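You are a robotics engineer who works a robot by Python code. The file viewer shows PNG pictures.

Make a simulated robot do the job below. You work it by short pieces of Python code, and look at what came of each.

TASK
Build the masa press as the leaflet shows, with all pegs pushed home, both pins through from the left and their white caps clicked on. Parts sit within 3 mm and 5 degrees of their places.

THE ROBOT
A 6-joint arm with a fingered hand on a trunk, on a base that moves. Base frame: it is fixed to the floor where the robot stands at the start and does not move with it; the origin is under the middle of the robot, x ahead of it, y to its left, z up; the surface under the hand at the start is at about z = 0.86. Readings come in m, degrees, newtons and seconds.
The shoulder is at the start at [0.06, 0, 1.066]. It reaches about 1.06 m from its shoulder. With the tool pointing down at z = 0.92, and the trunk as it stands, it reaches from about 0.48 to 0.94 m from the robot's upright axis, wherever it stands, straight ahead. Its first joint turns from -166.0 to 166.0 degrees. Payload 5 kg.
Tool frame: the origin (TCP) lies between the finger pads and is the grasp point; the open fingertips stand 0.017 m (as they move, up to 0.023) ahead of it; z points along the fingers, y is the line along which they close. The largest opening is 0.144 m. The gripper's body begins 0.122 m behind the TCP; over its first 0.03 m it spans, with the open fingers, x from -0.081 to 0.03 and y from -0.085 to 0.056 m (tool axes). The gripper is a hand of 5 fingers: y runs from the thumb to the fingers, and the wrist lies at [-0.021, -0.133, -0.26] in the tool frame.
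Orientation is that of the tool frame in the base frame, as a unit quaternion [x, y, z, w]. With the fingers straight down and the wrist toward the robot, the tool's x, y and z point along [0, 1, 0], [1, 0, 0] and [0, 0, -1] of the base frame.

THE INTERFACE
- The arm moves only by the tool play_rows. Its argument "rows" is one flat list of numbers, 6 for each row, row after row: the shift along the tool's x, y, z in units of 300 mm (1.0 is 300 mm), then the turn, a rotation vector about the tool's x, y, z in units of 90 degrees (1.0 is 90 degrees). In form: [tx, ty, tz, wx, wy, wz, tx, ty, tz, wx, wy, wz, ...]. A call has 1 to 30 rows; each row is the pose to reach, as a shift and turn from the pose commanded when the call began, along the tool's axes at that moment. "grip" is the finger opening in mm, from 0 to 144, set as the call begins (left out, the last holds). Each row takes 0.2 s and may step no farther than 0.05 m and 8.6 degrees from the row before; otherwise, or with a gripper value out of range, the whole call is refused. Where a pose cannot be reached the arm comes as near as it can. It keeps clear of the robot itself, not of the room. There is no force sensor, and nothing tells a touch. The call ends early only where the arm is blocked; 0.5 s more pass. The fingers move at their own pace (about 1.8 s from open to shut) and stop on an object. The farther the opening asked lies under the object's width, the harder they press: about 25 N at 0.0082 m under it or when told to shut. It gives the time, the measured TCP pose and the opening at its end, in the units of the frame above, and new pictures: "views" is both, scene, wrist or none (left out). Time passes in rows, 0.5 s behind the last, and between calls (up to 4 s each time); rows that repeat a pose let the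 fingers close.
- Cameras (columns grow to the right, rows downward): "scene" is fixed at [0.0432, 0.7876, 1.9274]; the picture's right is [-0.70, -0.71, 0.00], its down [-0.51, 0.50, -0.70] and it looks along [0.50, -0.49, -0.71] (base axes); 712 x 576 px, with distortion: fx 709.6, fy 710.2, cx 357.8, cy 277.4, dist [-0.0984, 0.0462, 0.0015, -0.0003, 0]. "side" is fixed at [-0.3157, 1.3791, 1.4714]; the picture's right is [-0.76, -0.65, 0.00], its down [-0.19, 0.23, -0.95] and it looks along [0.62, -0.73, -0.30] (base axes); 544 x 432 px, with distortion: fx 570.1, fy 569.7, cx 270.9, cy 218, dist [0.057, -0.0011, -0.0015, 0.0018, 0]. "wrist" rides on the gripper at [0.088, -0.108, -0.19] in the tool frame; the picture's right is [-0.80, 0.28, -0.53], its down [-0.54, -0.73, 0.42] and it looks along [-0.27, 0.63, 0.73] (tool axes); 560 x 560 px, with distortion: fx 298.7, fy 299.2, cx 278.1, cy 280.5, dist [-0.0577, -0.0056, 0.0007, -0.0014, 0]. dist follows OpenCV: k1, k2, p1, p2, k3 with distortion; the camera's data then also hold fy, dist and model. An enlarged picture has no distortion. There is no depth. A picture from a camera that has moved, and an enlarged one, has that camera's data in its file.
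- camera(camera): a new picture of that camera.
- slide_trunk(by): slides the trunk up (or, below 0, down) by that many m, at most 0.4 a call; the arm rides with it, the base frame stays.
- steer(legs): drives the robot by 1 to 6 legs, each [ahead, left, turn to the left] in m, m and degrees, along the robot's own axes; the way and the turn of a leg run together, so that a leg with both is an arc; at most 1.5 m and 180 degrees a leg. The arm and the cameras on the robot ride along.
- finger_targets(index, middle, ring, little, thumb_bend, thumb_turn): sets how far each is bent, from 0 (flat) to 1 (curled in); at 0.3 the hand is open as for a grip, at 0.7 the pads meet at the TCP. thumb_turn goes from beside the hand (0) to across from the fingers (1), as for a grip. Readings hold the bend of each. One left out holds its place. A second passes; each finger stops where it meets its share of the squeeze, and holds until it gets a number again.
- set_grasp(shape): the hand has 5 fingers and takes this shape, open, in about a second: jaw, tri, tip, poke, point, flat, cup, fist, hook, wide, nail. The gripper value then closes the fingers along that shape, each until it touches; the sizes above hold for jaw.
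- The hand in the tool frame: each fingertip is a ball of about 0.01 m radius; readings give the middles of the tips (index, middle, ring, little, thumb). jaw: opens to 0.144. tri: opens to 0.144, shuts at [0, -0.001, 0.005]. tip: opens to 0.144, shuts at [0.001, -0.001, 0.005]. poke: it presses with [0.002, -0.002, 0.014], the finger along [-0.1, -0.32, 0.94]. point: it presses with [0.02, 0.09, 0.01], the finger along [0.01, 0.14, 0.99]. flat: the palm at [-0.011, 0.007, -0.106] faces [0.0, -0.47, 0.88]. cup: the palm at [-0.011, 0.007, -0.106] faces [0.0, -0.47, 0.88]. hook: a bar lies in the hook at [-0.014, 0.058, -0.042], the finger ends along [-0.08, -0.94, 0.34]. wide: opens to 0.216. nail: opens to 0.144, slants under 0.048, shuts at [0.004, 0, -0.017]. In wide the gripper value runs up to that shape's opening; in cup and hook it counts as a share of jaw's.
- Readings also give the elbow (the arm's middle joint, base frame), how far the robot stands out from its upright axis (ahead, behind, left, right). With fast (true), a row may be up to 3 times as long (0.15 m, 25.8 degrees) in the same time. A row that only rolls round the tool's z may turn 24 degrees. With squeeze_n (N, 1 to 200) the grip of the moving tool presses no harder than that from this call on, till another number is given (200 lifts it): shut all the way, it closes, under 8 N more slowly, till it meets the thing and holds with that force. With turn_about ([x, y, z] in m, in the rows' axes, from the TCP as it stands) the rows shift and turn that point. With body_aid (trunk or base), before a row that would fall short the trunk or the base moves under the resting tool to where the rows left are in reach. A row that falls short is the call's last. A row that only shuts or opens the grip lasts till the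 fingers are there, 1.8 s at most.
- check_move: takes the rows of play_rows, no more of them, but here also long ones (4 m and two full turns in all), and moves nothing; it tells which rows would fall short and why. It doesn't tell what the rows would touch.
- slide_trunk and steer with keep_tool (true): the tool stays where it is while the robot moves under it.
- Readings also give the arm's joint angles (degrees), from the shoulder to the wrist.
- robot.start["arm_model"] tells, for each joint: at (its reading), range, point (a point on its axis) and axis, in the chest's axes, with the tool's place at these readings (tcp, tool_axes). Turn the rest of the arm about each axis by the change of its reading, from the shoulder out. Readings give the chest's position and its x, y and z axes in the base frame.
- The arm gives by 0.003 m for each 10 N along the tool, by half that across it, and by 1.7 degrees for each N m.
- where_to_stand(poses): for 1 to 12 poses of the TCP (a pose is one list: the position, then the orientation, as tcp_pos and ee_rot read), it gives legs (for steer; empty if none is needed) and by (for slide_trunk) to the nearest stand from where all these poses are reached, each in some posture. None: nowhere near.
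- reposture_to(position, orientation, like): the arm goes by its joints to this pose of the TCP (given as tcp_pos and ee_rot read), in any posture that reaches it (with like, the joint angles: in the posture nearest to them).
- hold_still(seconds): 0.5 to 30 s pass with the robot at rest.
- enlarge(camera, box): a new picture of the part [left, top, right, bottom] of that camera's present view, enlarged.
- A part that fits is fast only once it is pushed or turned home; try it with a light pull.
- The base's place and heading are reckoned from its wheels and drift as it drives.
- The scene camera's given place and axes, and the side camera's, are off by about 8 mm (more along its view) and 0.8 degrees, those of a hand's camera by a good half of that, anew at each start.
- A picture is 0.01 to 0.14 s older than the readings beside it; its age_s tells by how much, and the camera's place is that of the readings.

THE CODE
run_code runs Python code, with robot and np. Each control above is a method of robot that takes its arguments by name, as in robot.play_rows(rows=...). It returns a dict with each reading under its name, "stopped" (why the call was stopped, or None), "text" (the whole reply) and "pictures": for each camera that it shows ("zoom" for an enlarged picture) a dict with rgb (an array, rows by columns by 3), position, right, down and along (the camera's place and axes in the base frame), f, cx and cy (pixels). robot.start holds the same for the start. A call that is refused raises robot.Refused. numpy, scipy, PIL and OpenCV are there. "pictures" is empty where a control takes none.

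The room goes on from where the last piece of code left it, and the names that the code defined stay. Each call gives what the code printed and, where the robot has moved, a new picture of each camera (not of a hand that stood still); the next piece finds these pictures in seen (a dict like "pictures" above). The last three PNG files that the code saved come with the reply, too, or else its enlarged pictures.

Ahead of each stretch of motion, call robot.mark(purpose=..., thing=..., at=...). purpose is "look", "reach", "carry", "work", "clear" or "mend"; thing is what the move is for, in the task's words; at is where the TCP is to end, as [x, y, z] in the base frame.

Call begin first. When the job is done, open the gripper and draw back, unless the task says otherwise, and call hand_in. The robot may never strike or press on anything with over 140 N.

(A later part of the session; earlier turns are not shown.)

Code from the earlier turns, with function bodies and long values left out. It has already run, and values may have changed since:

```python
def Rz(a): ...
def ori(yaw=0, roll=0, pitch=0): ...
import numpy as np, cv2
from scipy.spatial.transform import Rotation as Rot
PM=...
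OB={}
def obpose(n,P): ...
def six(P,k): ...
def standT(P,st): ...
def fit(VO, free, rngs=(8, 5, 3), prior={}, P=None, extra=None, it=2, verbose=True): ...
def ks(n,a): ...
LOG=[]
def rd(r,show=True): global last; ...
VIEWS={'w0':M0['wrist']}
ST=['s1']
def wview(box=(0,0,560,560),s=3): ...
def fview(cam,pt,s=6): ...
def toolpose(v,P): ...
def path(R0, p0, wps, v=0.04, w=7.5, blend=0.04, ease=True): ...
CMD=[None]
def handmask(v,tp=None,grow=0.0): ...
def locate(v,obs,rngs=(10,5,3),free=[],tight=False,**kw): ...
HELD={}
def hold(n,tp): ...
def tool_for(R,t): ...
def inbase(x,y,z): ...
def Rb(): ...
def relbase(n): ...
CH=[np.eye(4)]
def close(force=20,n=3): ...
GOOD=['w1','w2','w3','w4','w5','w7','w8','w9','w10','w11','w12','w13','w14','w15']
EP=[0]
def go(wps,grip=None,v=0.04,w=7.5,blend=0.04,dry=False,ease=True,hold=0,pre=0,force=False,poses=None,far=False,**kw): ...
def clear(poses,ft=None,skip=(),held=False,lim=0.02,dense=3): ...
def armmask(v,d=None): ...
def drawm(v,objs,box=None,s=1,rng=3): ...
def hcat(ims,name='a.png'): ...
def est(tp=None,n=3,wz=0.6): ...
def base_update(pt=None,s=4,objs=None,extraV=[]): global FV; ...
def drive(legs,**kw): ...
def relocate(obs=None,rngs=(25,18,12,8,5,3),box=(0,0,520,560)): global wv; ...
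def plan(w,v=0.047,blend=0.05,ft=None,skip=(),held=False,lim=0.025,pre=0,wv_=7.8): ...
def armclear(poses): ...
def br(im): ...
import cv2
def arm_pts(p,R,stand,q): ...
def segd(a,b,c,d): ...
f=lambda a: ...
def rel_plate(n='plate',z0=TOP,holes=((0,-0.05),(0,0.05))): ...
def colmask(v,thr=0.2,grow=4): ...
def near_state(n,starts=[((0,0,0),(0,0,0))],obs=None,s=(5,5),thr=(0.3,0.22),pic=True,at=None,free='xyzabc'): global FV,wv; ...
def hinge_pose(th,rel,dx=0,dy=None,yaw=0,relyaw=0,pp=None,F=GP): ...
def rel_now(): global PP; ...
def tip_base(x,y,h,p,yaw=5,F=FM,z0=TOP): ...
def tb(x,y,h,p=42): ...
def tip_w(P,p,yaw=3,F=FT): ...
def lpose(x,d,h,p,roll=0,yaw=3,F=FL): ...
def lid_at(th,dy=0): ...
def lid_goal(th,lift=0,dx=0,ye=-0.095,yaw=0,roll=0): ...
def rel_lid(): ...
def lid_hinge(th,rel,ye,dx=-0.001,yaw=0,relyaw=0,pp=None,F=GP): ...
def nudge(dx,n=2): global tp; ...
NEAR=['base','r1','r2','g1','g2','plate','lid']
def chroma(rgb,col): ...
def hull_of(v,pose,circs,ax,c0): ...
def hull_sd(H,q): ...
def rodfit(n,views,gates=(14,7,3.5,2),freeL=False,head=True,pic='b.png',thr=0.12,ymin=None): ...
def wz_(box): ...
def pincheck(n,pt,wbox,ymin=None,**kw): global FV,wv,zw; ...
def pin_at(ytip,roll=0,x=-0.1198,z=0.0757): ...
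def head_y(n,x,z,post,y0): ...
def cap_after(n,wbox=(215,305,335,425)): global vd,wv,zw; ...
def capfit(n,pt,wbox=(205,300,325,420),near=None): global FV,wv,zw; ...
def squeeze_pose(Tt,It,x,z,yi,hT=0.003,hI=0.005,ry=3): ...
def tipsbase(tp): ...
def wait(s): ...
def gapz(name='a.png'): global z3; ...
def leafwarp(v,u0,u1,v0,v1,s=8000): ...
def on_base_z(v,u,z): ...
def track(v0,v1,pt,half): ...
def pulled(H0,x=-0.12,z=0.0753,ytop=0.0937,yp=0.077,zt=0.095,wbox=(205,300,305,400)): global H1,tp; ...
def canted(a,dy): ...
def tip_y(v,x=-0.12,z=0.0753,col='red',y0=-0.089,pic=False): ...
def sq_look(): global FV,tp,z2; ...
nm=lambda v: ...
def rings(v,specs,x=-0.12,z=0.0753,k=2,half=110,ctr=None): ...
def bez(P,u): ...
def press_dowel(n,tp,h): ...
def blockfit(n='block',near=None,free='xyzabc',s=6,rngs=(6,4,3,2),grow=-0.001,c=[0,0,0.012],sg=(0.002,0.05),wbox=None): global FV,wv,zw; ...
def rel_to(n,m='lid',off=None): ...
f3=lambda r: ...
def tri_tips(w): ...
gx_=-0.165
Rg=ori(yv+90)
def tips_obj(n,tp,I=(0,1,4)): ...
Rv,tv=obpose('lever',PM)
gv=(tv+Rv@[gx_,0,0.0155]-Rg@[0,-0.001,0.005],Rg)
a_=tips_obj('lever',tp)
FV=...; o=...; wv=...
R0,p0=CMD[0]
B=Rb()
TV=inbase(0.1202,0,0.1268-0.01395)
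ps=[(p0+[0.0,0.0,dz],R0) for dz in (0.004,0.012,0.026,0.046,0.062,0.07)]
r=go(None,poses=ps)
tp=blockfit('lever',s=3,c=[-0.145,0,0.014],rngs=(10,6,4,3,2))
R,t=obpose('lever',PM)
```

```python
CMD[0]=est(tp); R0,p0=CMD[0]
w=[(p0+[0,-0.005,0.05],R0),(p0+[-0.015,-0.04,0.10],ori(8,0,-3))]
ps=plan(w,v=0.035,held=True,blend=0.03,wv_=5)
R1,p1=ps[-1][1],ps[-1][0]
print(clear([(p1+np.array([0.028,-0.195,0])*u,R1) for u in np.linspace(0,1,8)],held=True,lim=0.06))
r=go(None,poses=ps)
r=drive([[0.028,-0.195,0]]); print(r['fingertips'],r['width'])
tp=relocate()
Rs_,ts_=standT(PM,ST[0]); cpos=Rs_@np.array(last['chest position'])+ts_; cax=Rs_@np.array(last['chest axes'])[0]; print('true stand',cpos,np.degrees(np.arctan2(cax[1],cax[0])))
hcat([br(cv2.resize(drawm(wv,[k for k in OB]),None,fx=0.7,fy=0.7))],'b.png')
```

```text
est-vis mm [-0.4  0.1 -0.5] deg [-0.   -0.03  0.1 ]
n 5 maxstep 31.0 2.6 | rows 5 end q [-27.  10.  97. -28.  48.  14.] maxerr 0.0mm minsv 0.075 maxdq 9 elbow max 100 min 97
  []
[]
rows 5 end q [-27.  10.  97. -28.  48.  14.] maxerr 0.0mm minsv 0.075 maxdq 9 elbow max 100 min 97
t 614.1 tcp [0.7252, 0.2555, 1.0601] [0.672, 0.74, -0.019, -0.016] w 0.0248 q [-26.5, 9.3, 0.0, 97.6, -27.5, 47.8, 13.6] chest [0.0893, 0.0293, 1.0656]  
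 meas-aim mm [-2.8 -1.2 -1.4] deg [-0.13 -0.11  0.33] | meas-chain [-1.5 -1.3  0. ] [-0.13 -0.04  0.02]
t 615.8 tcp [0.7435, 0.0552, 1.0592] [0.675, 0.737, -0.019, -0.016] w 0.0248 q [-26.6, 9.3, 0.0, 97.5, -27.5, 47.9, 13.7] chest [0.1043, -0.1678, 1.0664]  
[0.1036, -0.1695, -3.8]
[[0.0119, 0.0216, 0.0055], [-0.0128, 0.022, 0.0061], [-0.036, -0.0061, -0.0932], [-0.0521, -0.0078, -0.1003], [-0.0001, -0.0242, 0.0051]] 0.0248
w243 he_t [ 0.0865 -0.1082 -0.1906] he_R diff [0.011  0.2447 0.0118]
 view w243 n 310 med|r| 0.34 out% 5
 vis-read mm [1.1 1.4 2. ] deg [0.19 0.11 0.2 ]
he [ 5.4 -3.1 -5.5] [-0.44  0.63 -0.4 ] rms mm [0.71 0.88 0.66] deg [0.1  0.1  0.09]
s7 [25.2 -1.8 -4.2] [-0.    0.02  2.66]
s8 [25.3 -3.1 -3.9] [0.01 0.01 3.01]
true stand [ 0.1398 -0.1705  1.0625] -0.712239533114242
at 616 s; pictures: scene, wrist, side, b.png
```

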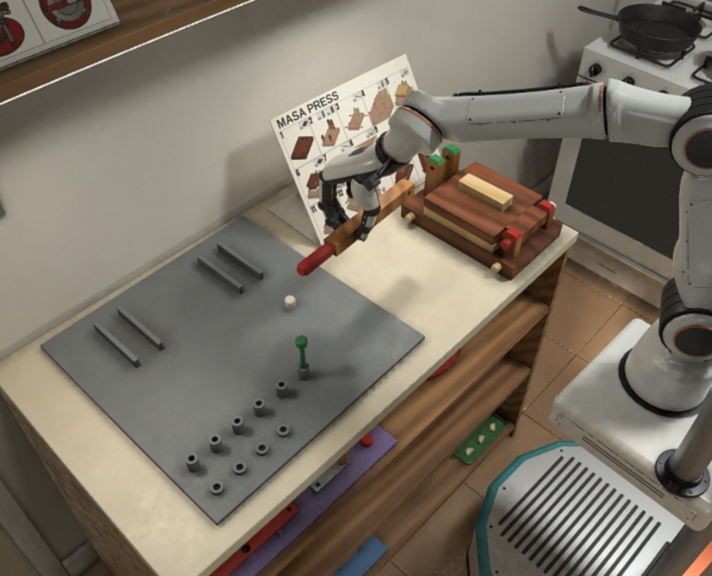

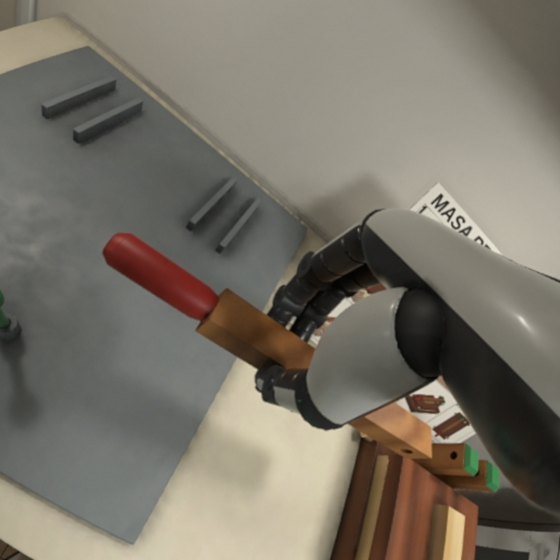

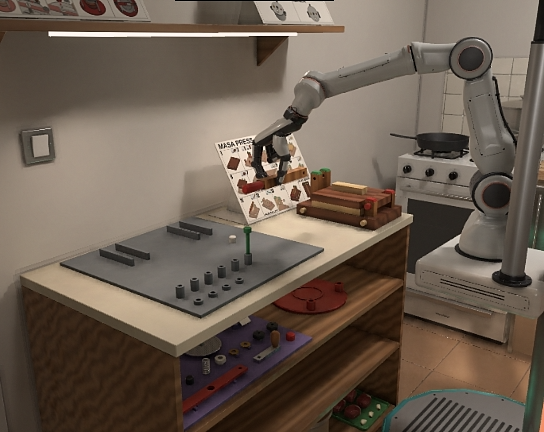

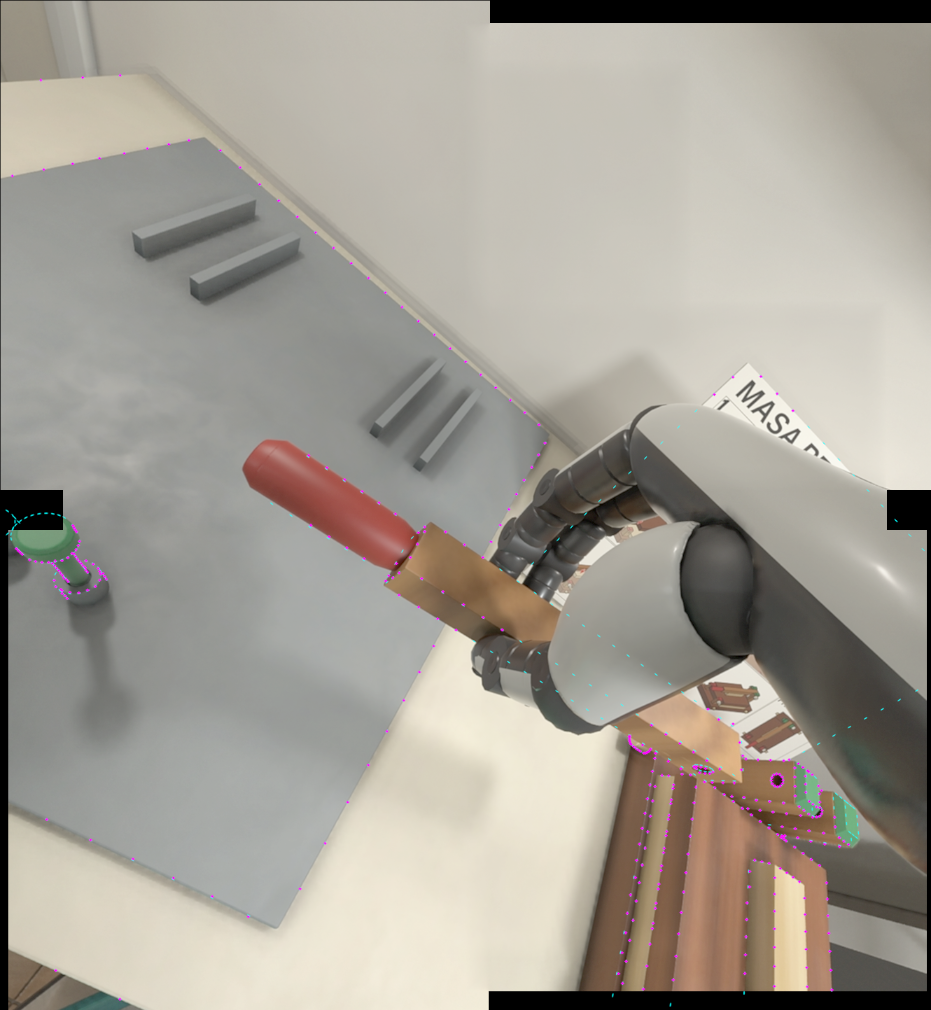

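```python
tp=blockfit('lever',s=3,c=[-0.145,0,0.014],rngs=(6,4,3,2))
base_update(); B=Rb()
gy=(PM['g1.y']+PM['g2.y'])/2; gxm=(PM['g1.x']+PM['g2.x'])/2; print('posts',[(n,(relbase(n)[1]*1000).round(1),relbase(n)[0][:,2].round(4)) for n in ('g1','g2')])
TV=inbase(0.1202,0,0.1268-0.01395)
CMD[0]=est(tp); R0,p0=CMD[0]
gl=tool_for(B,TV+[0,0,0.046])
w=[(np.array([0.70,-0.10,1.075]),ori(50,0,-2)),(gl[0]+[-0.008,0.01,0.035],Rz(-3)@gl[1]),gl]
ps=plan(w,v=0.035,held=True,blend=0.03,wv_=6,lim=0.04); print(armclear(ps))
```

```text
w244 he_t [ 0.0865 -0.1082 -0.1906] he_R diff [0.011  0.2447 0.0118]
 view w244 n 310 med|r| 0.33 out% 4
 vis-read mm [ 0.  -0.   0.4] deg [0.14 0.16 0.01] sd [np.float64(0.06), np.float64(0.09), np.float64(0.07)]
 view w244 n 69 med|r| 0.38 out% 0
 view scene293 n 76 med|r| 0.38 out% 0
 view side293 n 75 med|r| 0.38 out% 0
 moved in hand mm [-0.  -0.9 -1.1] deg [-0.09  0.37 -0.31] sd [0.09, 0.09, 0.11, 0.05, 0.19, 0.03]
 tips in lever [[-178.2, 21.9, 14.1], [-153.5, 22.6, 14.5], [-165.6, -23.7, 14.9]]
held lever t [-0.1653 -0.0027  0.0267] axes [[-0.999, -0.013, 0.04], [-0.013, 1.0, 0.004], [-0.04, 0.003, -0.999]]
 view scene293 n 309 med|r| 0.47 out% 3
 view side293 n 348 med|r| 0.39 out% 5
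 base moved mm [-0.1 -0. ] deg -0.01 now [ 0.7279 -0.29    0.8547] 2.14
posts [('g1', array([120.2,  28. ,  10. ]), array([0., 0., 1.])), ('g2', array([120.2, -28.1,  10. ]), array([0., 0., 1.]))]
 est-vis mm [-0.   0.  -0.1] deg [-0.02 -0.03 -0.  ]
n 17 maxstep 27.0 5.7 | rows 17 end q [  26.   20.   88.   -3.  111. -162.] maxerr 0.0mm minsv 0.087 maxdq 15 elbow max 108 min 88
  [(10.3, 'g1', 'PART', 16), (10.4, 'g2', 'PART', 16)]
{}
at 616 s; pictures: a.png
```

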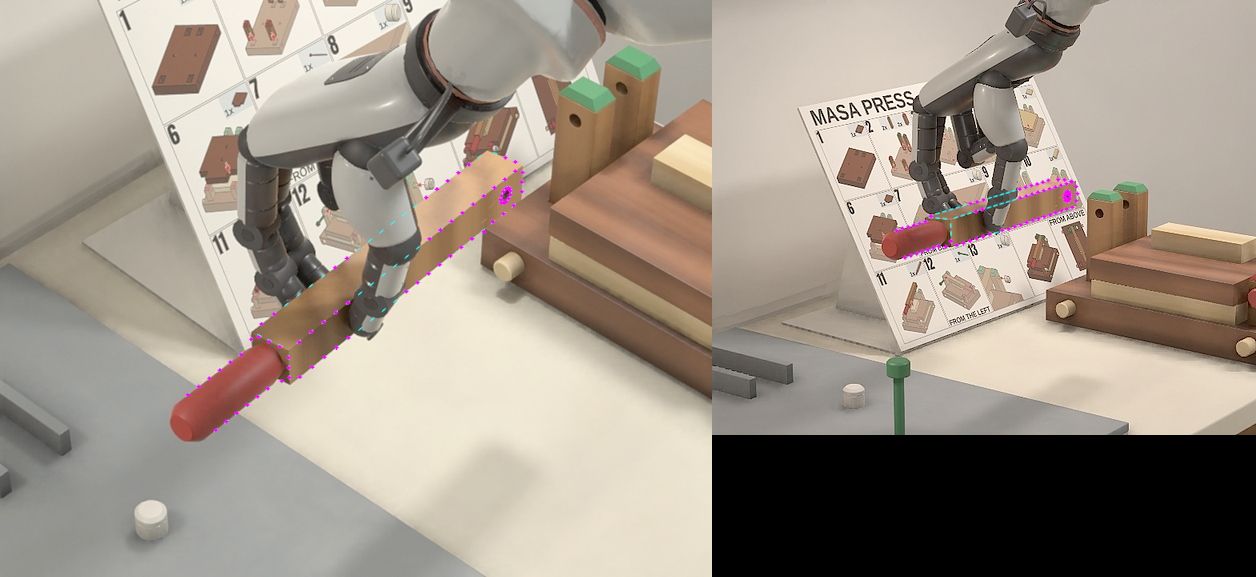

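```python
gl=tool_for(B,TV+[0,0,0.051])
w=[(np.array([0.70,-0.10,1.08]),ori(50,0,-2)),(gl[0]+[-0.008,0.01,0.03],Rz(-3)@gl[1]),gl]
ps=plan(w,v=0.035,held=True,blend=0.03,wv_=5.6,lim=0.03)
robot.mark(purpose='carry',thing='lever',at=[float(x) for x in tool_for(B,TV)[0]])
r=go(None,poses=ps); print(r['fingertips'])
NEAR3=NEAR+['block']
def lever_look(s=3):
    global tp
    tp=blockfit('lever',near=NEAR3+['leaf','mat','peg1','peg2','peg3','peg4'],s=s,c=[-0.12,0,0.014],rngs=(8,5,3,2))
    R,t=relbase('lever'); print(' pivot in base',((t+R[:,2]*0.01395)*1000).round(1),'deg',np.degrees(Rot.from_matrix(R).as_rotvec()).round(2),'| under the block front/back',[((t+R[:,0]*x)*1000).round(1).tolist() for x in (-0.18,-0.06)])
lever_look()
```

```text
n 18 maxstep 25.0 5.3 | rows 18 end q [  26.   20.   87.   -4.  112. -162.] maxerr 0.0mm minsv 0.087 maxdq 14 elbow max 107 min 87
  [(14.6, 'g1', 'PART', 17), (14.6, 'g2', 'PART', 17)]
rows 18 end q [  26.   20.   87.   -4.  112. -162.] maxerr 0.0mm minsv 0.087 maxdq 14 elbow max 107 min 87
t 620.3 tcp [0.6407, -0.3184, 1.0425] [0.0, 1.0, 0.001, 0.021] w 0.0247 q [26.1, 19.6, 0.0, 87.3, -3.6, 111.9, -161.7] chest [0.1052, -0.1699, 1.0651]  
 meas-aim mm [ 1.5 -1.3 -0.2] deg [-0.05 -0.09  0.14] | meas-chain [ 0.5 -0.6 -0.2] [-0.09  0.02  0.07]
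[[0.0114, 0.0212, 0.0049], [-0.0125, 0.0218, 0.0051], [-0.036, -0.0061, -0.0932], [-0.0521, -0.0078, -0.1003], [-0.0001, -0.0242, 0.0051]]
w245 he_t [ 0.0883 -0.1086 -0.1906] he_R diff [-0.1215  0.1803  0.0398]
 view w245 n 250 med|r| 0.48 out% 4
 vis-read mm [-2.3  1.2  0.3] deg [ 0.17 -0.18 -0.19] sd [np.float64(0.08), np.float64(0.05), np.float64(0.12)]
 view w245 n 69 med|r| 0.36 out% 1
 view scene294 n 74 med|r| 0.44 out% 1
 view side294 n 86 med|r| 0.35 out% 1
 moved in hand mm [-0.3  2.9 -3.2] deg [-0.27  1.34  1.27] sd [0.07, 0.09, 0.08, 0.19, 0.03, 0.02]
 tips in lever [[-177.3, 22.5, 13.9], [-153.4, 22.9, 15.3], [-166.2, -23.0, 14.1]]
held lever t [-0.1649  0.0002  0.0299] axes [[-0.998, 0.009, 0.064], [0.01, 1.0, 0.007], [-0.064, 0.008, -0.998]]
 pivot in base [119.4   2.7 175.5] deg [-0.16  1.07  1.21] | under the block front/back [[-60.8, -1.2, 165.0], [59.2, 1.4, 162.7]]
at 620 s; pictures: scene, wrist, side, a.png
```

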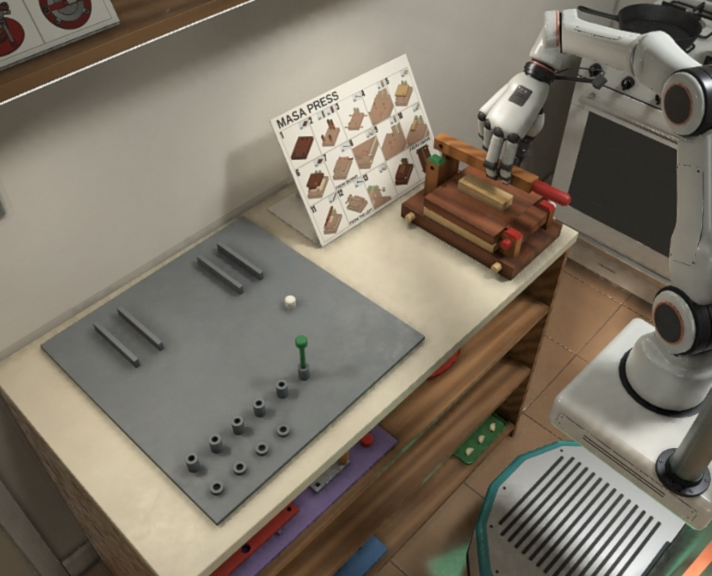

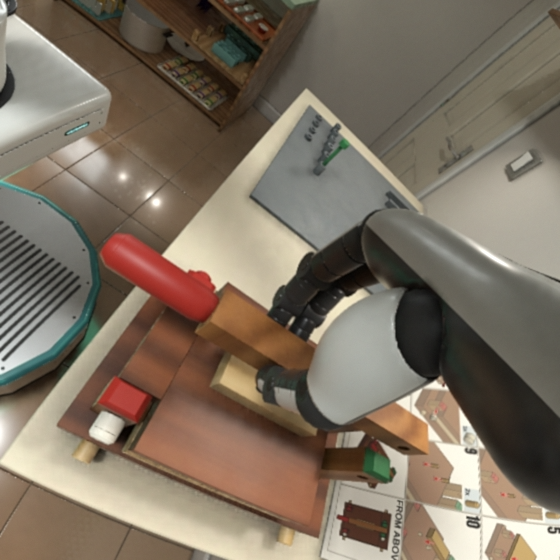

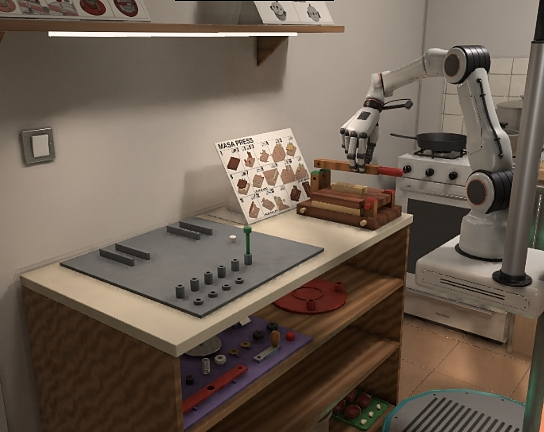

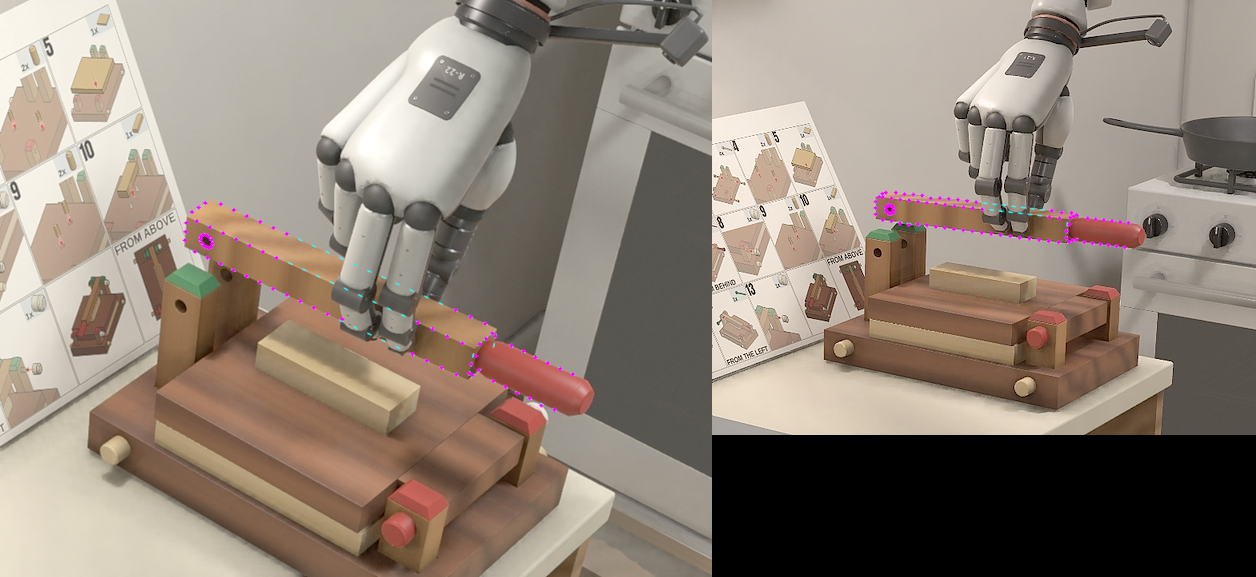

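```python
CMD[0]=est(tp); R0,p0=CMD[0]; gl=tool_for(B,TV+[0,0,0.033])
ps=[((p0+gl[0])/2+[0,0,0.006],Rot.from_matrix([R0,gl[1]]).mean().as_matrix()),(gl[0]+[0,0,0.009],gl[1]),(gl[0]+[0,0,0.003],gl[1]),gl]
r=go(None,poses=ps); print(r['fingertips'])
lever_look()
```

```text
est-vis mm [ 0.4 -0.1 -0. ] deg [-0.02  0.04  0.03]
rows 4 end q [  27.   19.   91.    0.  107. -161.] maxerr 0.0mm minsv 0.108 maxdq 2 elbow max 91 min 89
t 621.4 tcp [0.6407, -0.3162, 1.0224] [0.01, 1.0, 0.004, 0.028] w 0.0247 q [26.5, 19.5, 0.0, 90.5, -0.2, 106.9, -160.9] chest [0.1053, -0.17, 1.0651]  
 meas-aim mm [ 1.6  0.2 -1.6] deg [0.04 0.46 0.27] | meas-chain [ 0.   0.1 -1.3] [0.07 0.23 0.12]
[[0.0114, 0.0212, 0.0049], [-0.0125, 0.0218, 0.0051], [-0.036, -0.0061, -0.0932], [-0.0521, -0.0078, -0.1003], [-0.0001, -0.0242, 0.0051]]
w246 he_t [ 0.0879 -0.1087 -0.1882] he_R diff [-0.0483 -0.0298  0.1175]
 view w246 n 255 med|r| 0.55 out% 3
 vis-read mm [-1.9  0.1 -0.9] deg [ 0.05 -0.32 -0.25] sd [np.float64(0.06), np.float64(0.04), np.float64(0.11)]
 view w246 n 68 med|r| 0.31 out% 0
 view scene295 n 72 med|r| 0.47 out% 0
 view side295 n 83 med|r| 0.3 out% 0
 moved in hand mm [-0.  -0.1 -0.3] deg [-0.07  0.09 -0.01] sd [0.07, 0.09, 0.08, 0.19, 0.03, 0.02]
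 tips in lever [[-177.3, 22.5, 14.0], [-153.4, 22.9, 15.3], [-166.2, -23.0, 14.1]]
held lever t [-0.1648  0.0001  0.0302] axes [[-0.998, 0.009, 0.065], [0.009, 1.0, 0.008], [-0.065, 0.009, -0.998]]
 pivot in base [119.8   0.3 156.6] deg [0.03 0.23 0.  ] | under the block front/back [[-60.2, 0.3, 143.4], [59.8, 0.3, 142.9]]
at 621 s; pictures: scene, wrist, side, a.png
```

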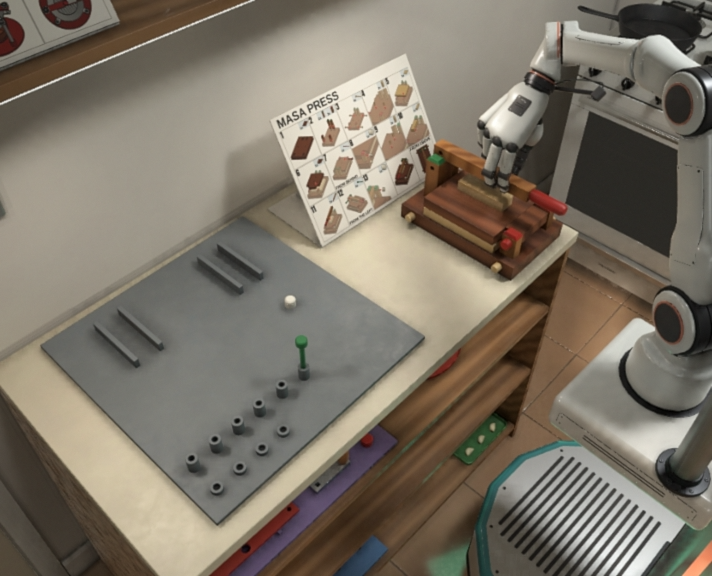

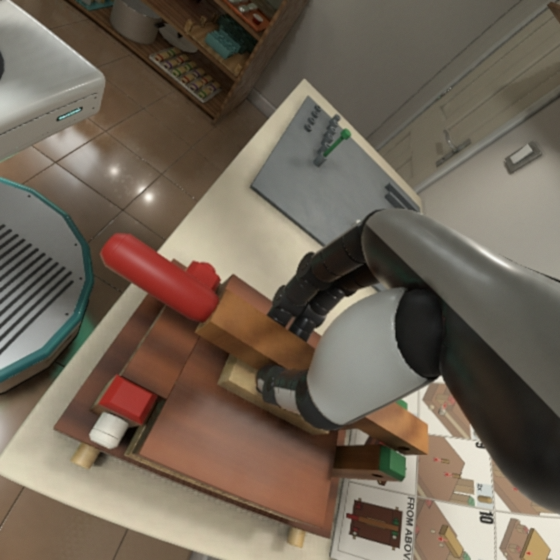

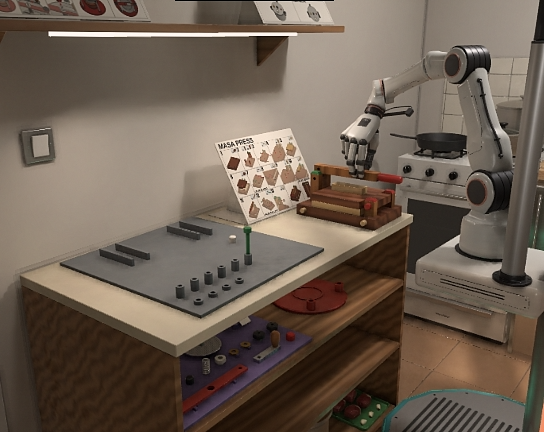

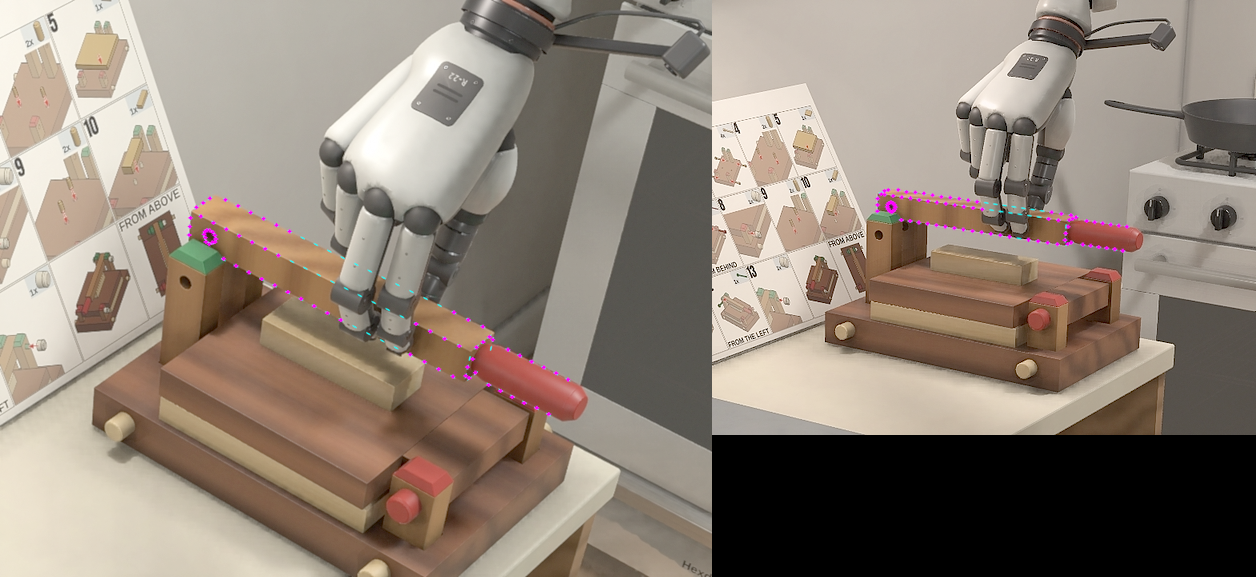

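```python
R0,p0=CMD[0]
ps=[(p0+B@[0.0004,-0.0002,-z],R0) for z in (0.003,0.008,0.015,0.021,0.0245,0.026)]
r=go(None,poses=ps); print(r['fingertips'])
lever_look(); print('block top',((relbase('block')[1][2]+PM['kH'])*1000).round(1))
```

```text
rows 6 end q [  27.   20.   93.    2.  103. -161.] maxerr 0.0mm minsv 0.111 maxdq 1 elbow max 93 min 91
t 622.9 tcp [0.6394, -0.3185, 0.9973] [0.01, 0.999, 0.005, 0.03] w 0.0236 q [26.6, 20.7, 0.0, 92.5, 1.6, 103.3, -161.0] chest [0.1053, -0.17, 1.0651]  
 meas-aim mm [-0.  -2.  -0.7] deg [0.16 0.24 0.27] | meas-chain [-1.5 -1.5 -0.2] [0.15 0.   0.09]
[[0.0127, 0.0207, 0.0058], [-0.0125, 0.0218, 0.0051], [-0.036, -0.0061, -0.0932], [-0.0521, -0.0078, -0.1003], [-0.0001, -0.0242, 0.0051]]
w247 he_t [ 0.0857 -0.1083 -0.1888] he_R diff [0.1292 0.3312 0.1106]
 view w247 n 281 med|r| 0.66 out% 7
 vis-read mm [-0.6  1.7 -1.2] deg [-0.07 -0.12 -0.23] sd [np.float64(0.04), np.float64(0.04), np.float64(0.09)]
 view w247 n 52 med|r| 0.43 out% 0
 view scene296 n 56 med|r| 0.49 out% 0
 view side296 n 64 med|r| 0.45 out% 3
 moved in hand mm [-0.2 -0.3  2. ] deg [-0.14 -0.73 -0.04] sd [0.09, 0.14, 0.1, 0.22, 0.03, 0.03]
 tips in lever [[-178.2, 22.2, 13.3], [-153.1, 23.0, 15.3], [-165.8, -22.8, 14.2]]
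held lever t [-0.1647 -0.0001  0.0282] axes [[-0.999, 0.008, 0.052], [0.009, 1.0, 0.011], [-0.052, 0.011, -0.999]]
 pivot in base [119.6  -0.7 133.3] deg [-0.11 -0.53 -0.01] | under the block front/back [[-60.3, -0.7, 117.6], [59.7, -0.7, 118.8]]
block top 112.6
at 623 s; pictures: scene, wrist, side, a.png
```

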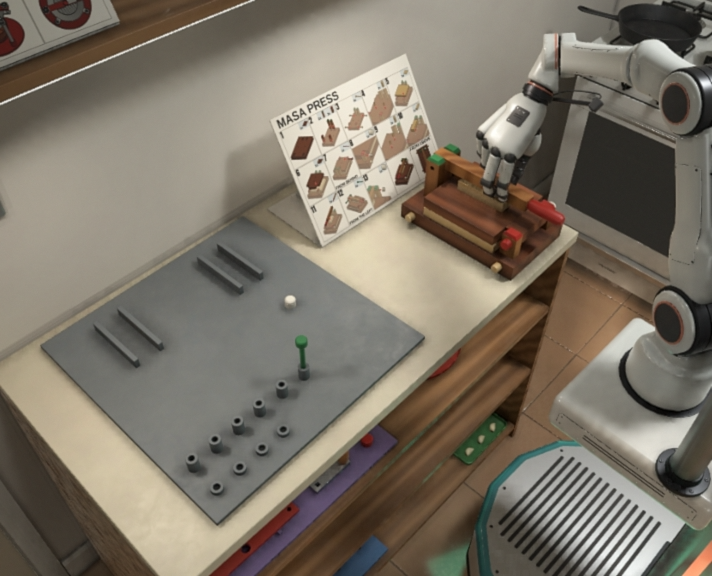

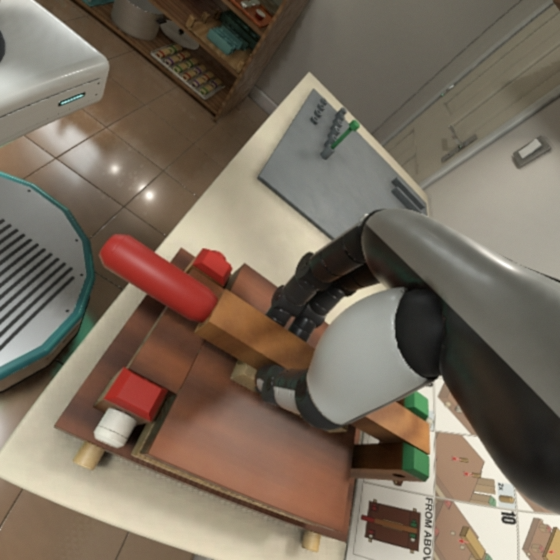

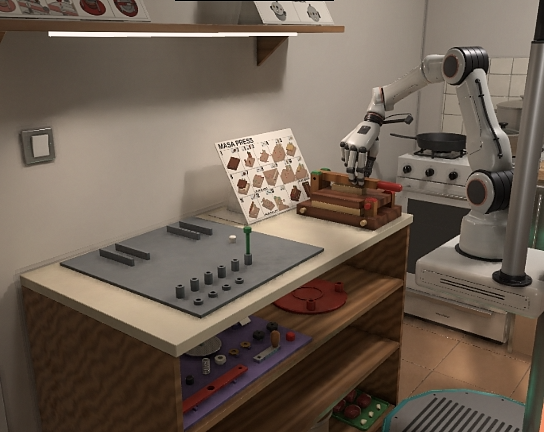

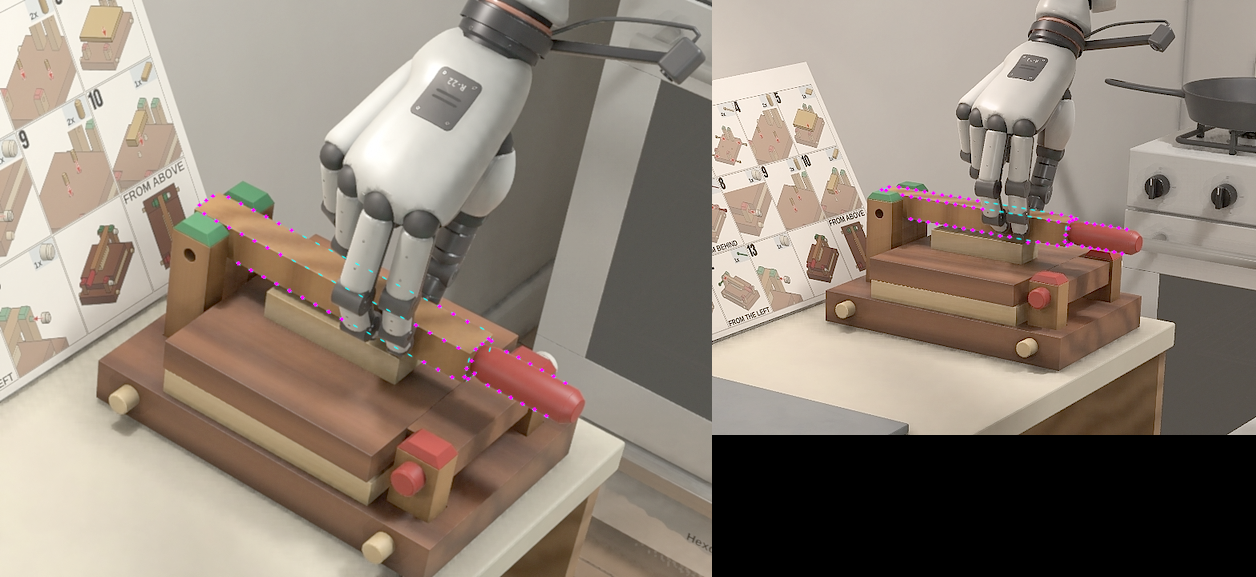

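```python
R0,p0=CMD[0]
ps=[(p0+B@[0.0007,0.0007,-z],R0) for z in (0.0015,0.0035,0.0052,0.0062)]
r=go(None,poses=ps); print(r['fingertips'])
lever_look()
```

```text
rows 4 end q [  26.   21.   93.    2.  102. -161.] maxerr 0.0mm minsv 0.113 maxdq 1 elbow max 93 min 93
t 624.1 tcp [0.6412, -0.317, 0.9915] [0.01, 0.999, 0.005, 0.03] w 0.0236 q [26.5, 21.1, 0.0, 92.7, 2.0, 102.5, -160.9] chest [0.1052, -0.1699, 1.0652]  
 meas-aim mm [ 1.  -1.1 -0.3] deg [0.16 0.24 0.27] | meas-chain [-0.5 -0.2  0.2] [0.12 0.   0.07]
[[0.0127, 0.0207, 0.0058], [-0.0125, 0.0218, 0.0051], [-0.036, -0.0061, -0.0932], [-0.0521, -0.0078, -0.1003], [-0.0001, -0.0242, 0.0051]]
w248 he_t [ 0.0864 -0.1084 -0.19  ] he_R diff [0.0663 0.2627 0.0143]
 view w248 n 273 med|r| 0.6 out% 7
 vis-read mm [-1.1  0.9 -0.4] deg [-0.03 -0.12 -0.24] sd [np.float64(0.04), np.float64(0.03), np.float64(0.09)]
 view w248 n 51 med|r| 0.35 out% 0
 view scene297 n 51 med|r| 0.42 out% 0
 view side297 n 60 med|r| 0.29 out% 0
 moved in hand mm [-0.2  0.1 -1.3] deg [ 0.23  0.47 -0.02] sd [0.09, 0.15, 0.1, 0.23, 0.03, 0.03]
 tips in lever [[-178.1, 22.1, 13.1], [-153.0, 23.0, 15.3], [-165.7, -22.9, 14.2]]
held lever t [-0.1645 -0.0001  0.0295] axes [[-0.998, 0.008, 0.061], [0.008, 1.0, 0.007], [-0.061, 0.007, -0.998]]
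 pivot in base [120.7   0.1 127. ] deg [ 0.16 -0.07 -0.03] | under the block front/back [[-59.2, 0.3, 112.9], [60.8, 0.2, 113.0]]
at 624 s; pictures: scene, wrist, side, a.png
```

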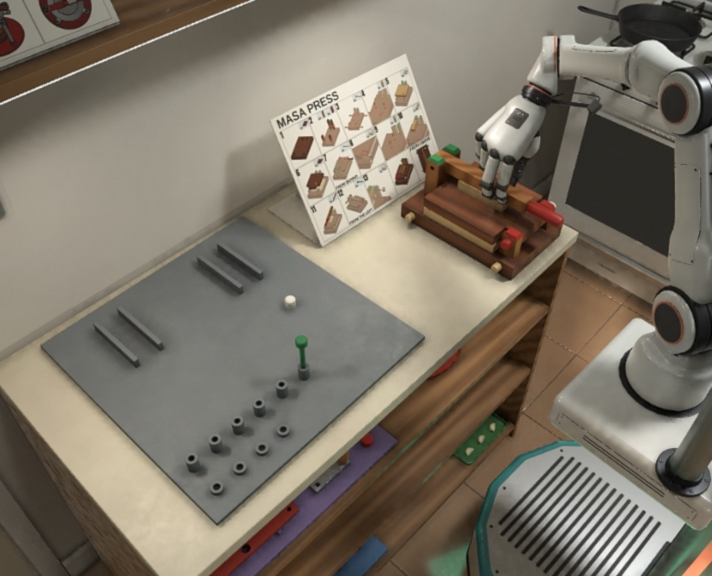

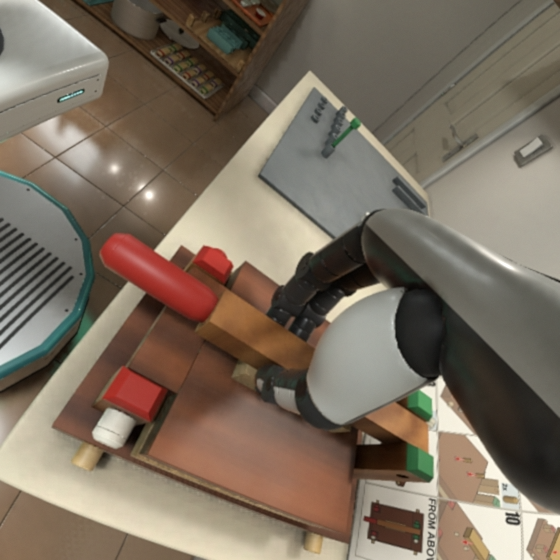

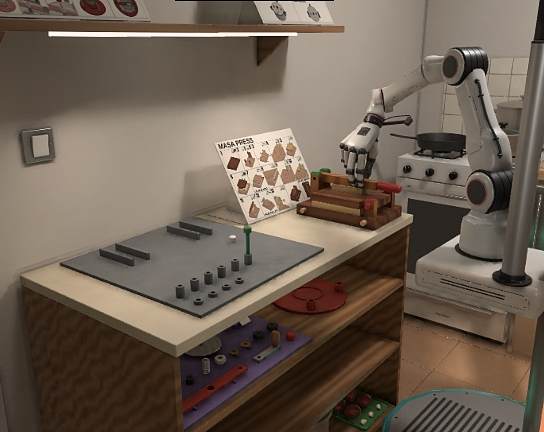

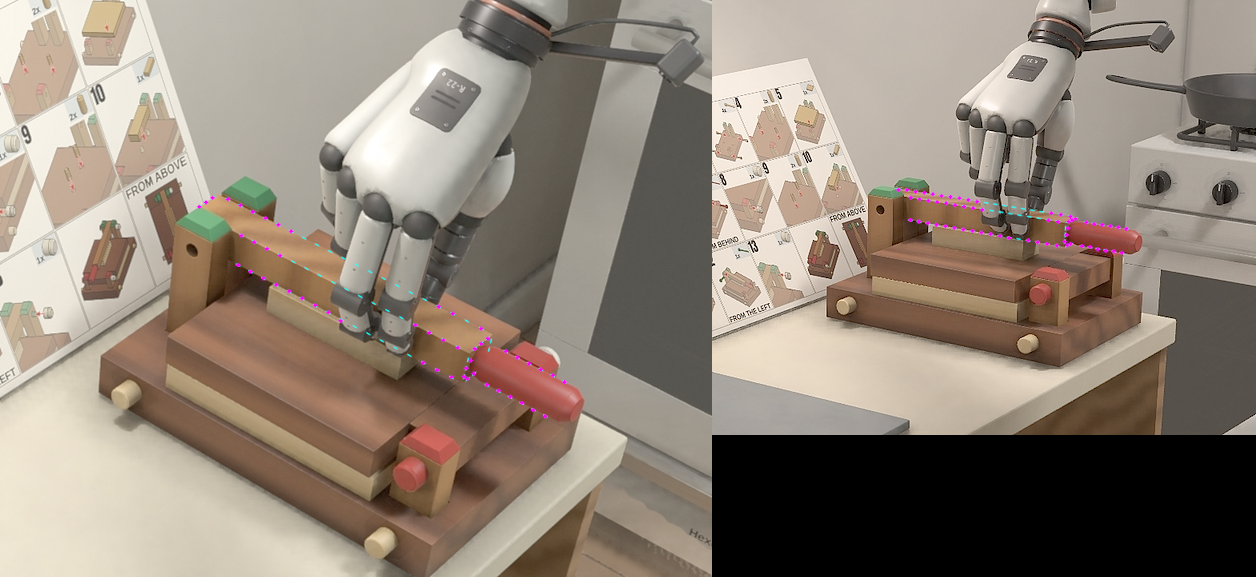

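```python
FV=[fview(c,inbase(0.11,0,0.11),6) for c in ('scene','side')]
for v in FV: v.update(rd=last); handmask(v,tp,grow=0.001); armmask(v)
zg=wz_((335,375,455,495)); zg.update(col=False)
fit([(wv,NEAR3+['leaf','mat']),(zg,['base','lid','plate'])],ks(wv['id'],'xyzabc'),rngs=(3,2))
F=ks('g1','xyab')+ks('g2','xyab'); pr={k:(PM[k],0.0005 if k[-1] in 'xy' else 0.01) for k in F}
fit([(v,['g1','g2','lever']) for v in FV+[zg,wv]],F+ks('lever','xyzc'),rngs=(4,3,2),prior=pr)
def posts_g():
    out={}
    for n in ('g1','g2'):
        R,t=relbase(n); out[n]=t+R[:,2]*PM['gh1']; print(' ',n,'hole',(out[n]*1000).round(1))
    R,t=relbase('lever'); out['lever']=t+R[:,2]*0.01395; print('  lever hole',(out['lever']*1000).round(1),np.degrees(Rot.from_matrix(R).as_rotvec()).round(2)); return out
posts_g()
hcat([br(drawm(v,['g1','g2','lever'])) for v in FV+[zg]],'a.png')
```

```text
view w248 n 165 med|r| 0.45 out% 3
 view scene297 n 98 med|r| 0.51 out% 1
 view side297 n 97 med|r| 0.31 out% 0
 view w248 n 106 med|r| 0.4 out% 0
  g1 hole [120.4  27.9 126.8]
  g2 hole [120.3 -28.1 126.8]
  lever hole [120.7   0.  126.9] [ 0.16 -0.07 -0.07]
at 624 s; pictures: a.png
```

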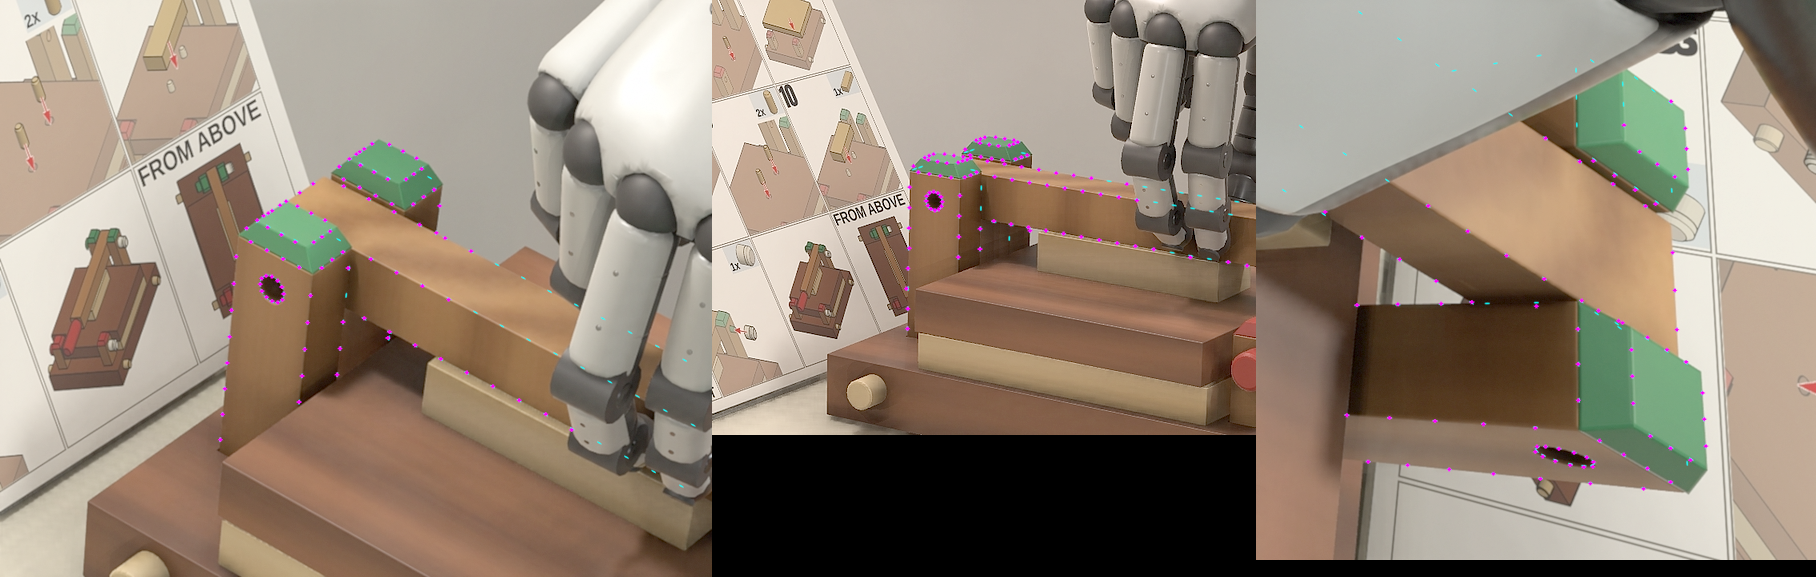

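```python
HELD.clear(); R0,p0=CMD[0]
w=[(p0+[0,0,0.04],R0),(p0+[-0.01,0.03,0.085],ori(80,0,-2))]
ps=[(p0,R0)]*3+path(R0,p0,w,0.028,6,0.02); print(clear(ps[3:],ft=tri_tips(0.044),lim=0.015))
robot.mark(purpose='clear',thing='lever',at=[float(x) for x in ps[-1][0]])
r=go(None,poses=ps,grip=46,squeeze_n=200)
r=rd(robot.set_grasp(shape='tip')); LOG[-1].update(chain=CH[0].copy(),st=ST[0],ep=EP[0]); print(r['fingertips'])
wv=wview((0,0,520,560),2.1); tp=locate(wv,NEAR3+['leaf','mat','peg1','peg2','peg3','peg4']); GOOD.append(wv['id'])
FV=[fview(c,inbase(-0.02,0,0.11),3.5) for c in ('scene','side')]
for v in FV: v.update(rd=last); handmask(v,tp,grow=0.001); armmask(v)
fit([(v,['lever']) for v in FV+[wv]],ks('lever','xyzbc'),rngs=(4,3,2)); posts_g()
hcat([br(drawm(v,['g1','g2','lever'])) for v in FV],'a.png')
```

```text
[(5.9, 'lever', 'thumbtip', 1), (14.6, 'block', 'thumbtip', 0)]
rows 9 end q [  24.   12.   92.    1.  104. -142.] maxerr 0.0mm minsv 0.111 maxdq 6 elbow max 93 min 91
t 627.4 tcp [0.6331, -0.2849, 1.0758] [0.113, 0.993, -0.016, -0.002] w 0.0452 q [23.6, 11.9, 0.0, 92.5, 1.2, 104.3, -142.8] chest [0.1051, -0.1698, 1.0651]  
 meas-aim mm [ 1.3  0.5 -1. ] deg [0.16 0.01 0.03] | meas-chain [-0.   0.9 -0.3] [ 0.05 -0.18 -0.13]
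t 628.3 tcp [0.6328, -0.2848, 1.0761] [0.111, 0.994, -0.016, -0.003] w 0.1352 q [23.7, 11.9, 0.0, 92.5, 1.2, 104.5, -142.9] chest [0.1051, -0.1698, 1.0652]  
[[0.0014, 0.0761, 0.0054], [-0.0132, -0.0048, -0.0625], [-0.036, -0.0104, -0.0789], [-0.0513, -0.0118, -0.0883], [0.001, -0.0817, 0.0026]]
w249 he_t [ 0.0879 -0.1093 -0.1883] he_R diff [-0.1115  0.0204  0.0937]
 view w249 n 322 med|r| 0.53 out% 6
 vis-read mm [-2.3 -0.2 -1.4] deg [-0.01 -0.35 -0.12] sd [np.float64(0.09), np.float64(0.05), np.float64(0.11)]
 view scene299 n 67 med|r| 0.52 out% 0
 view side299 n 74 med|r| 0.3 out% 0
 view w249 n 49 med|r| 0.55 out% 0
  g1 hole [120.4  27.9 126.8]
  g2 hole [120.3 -28.1 126.8]
  lever hole [120.7  -0.2 126.6] [ 0.16  0.06 -0.08]
at 631 s; pictures: scene, wrist, side, a.png
```

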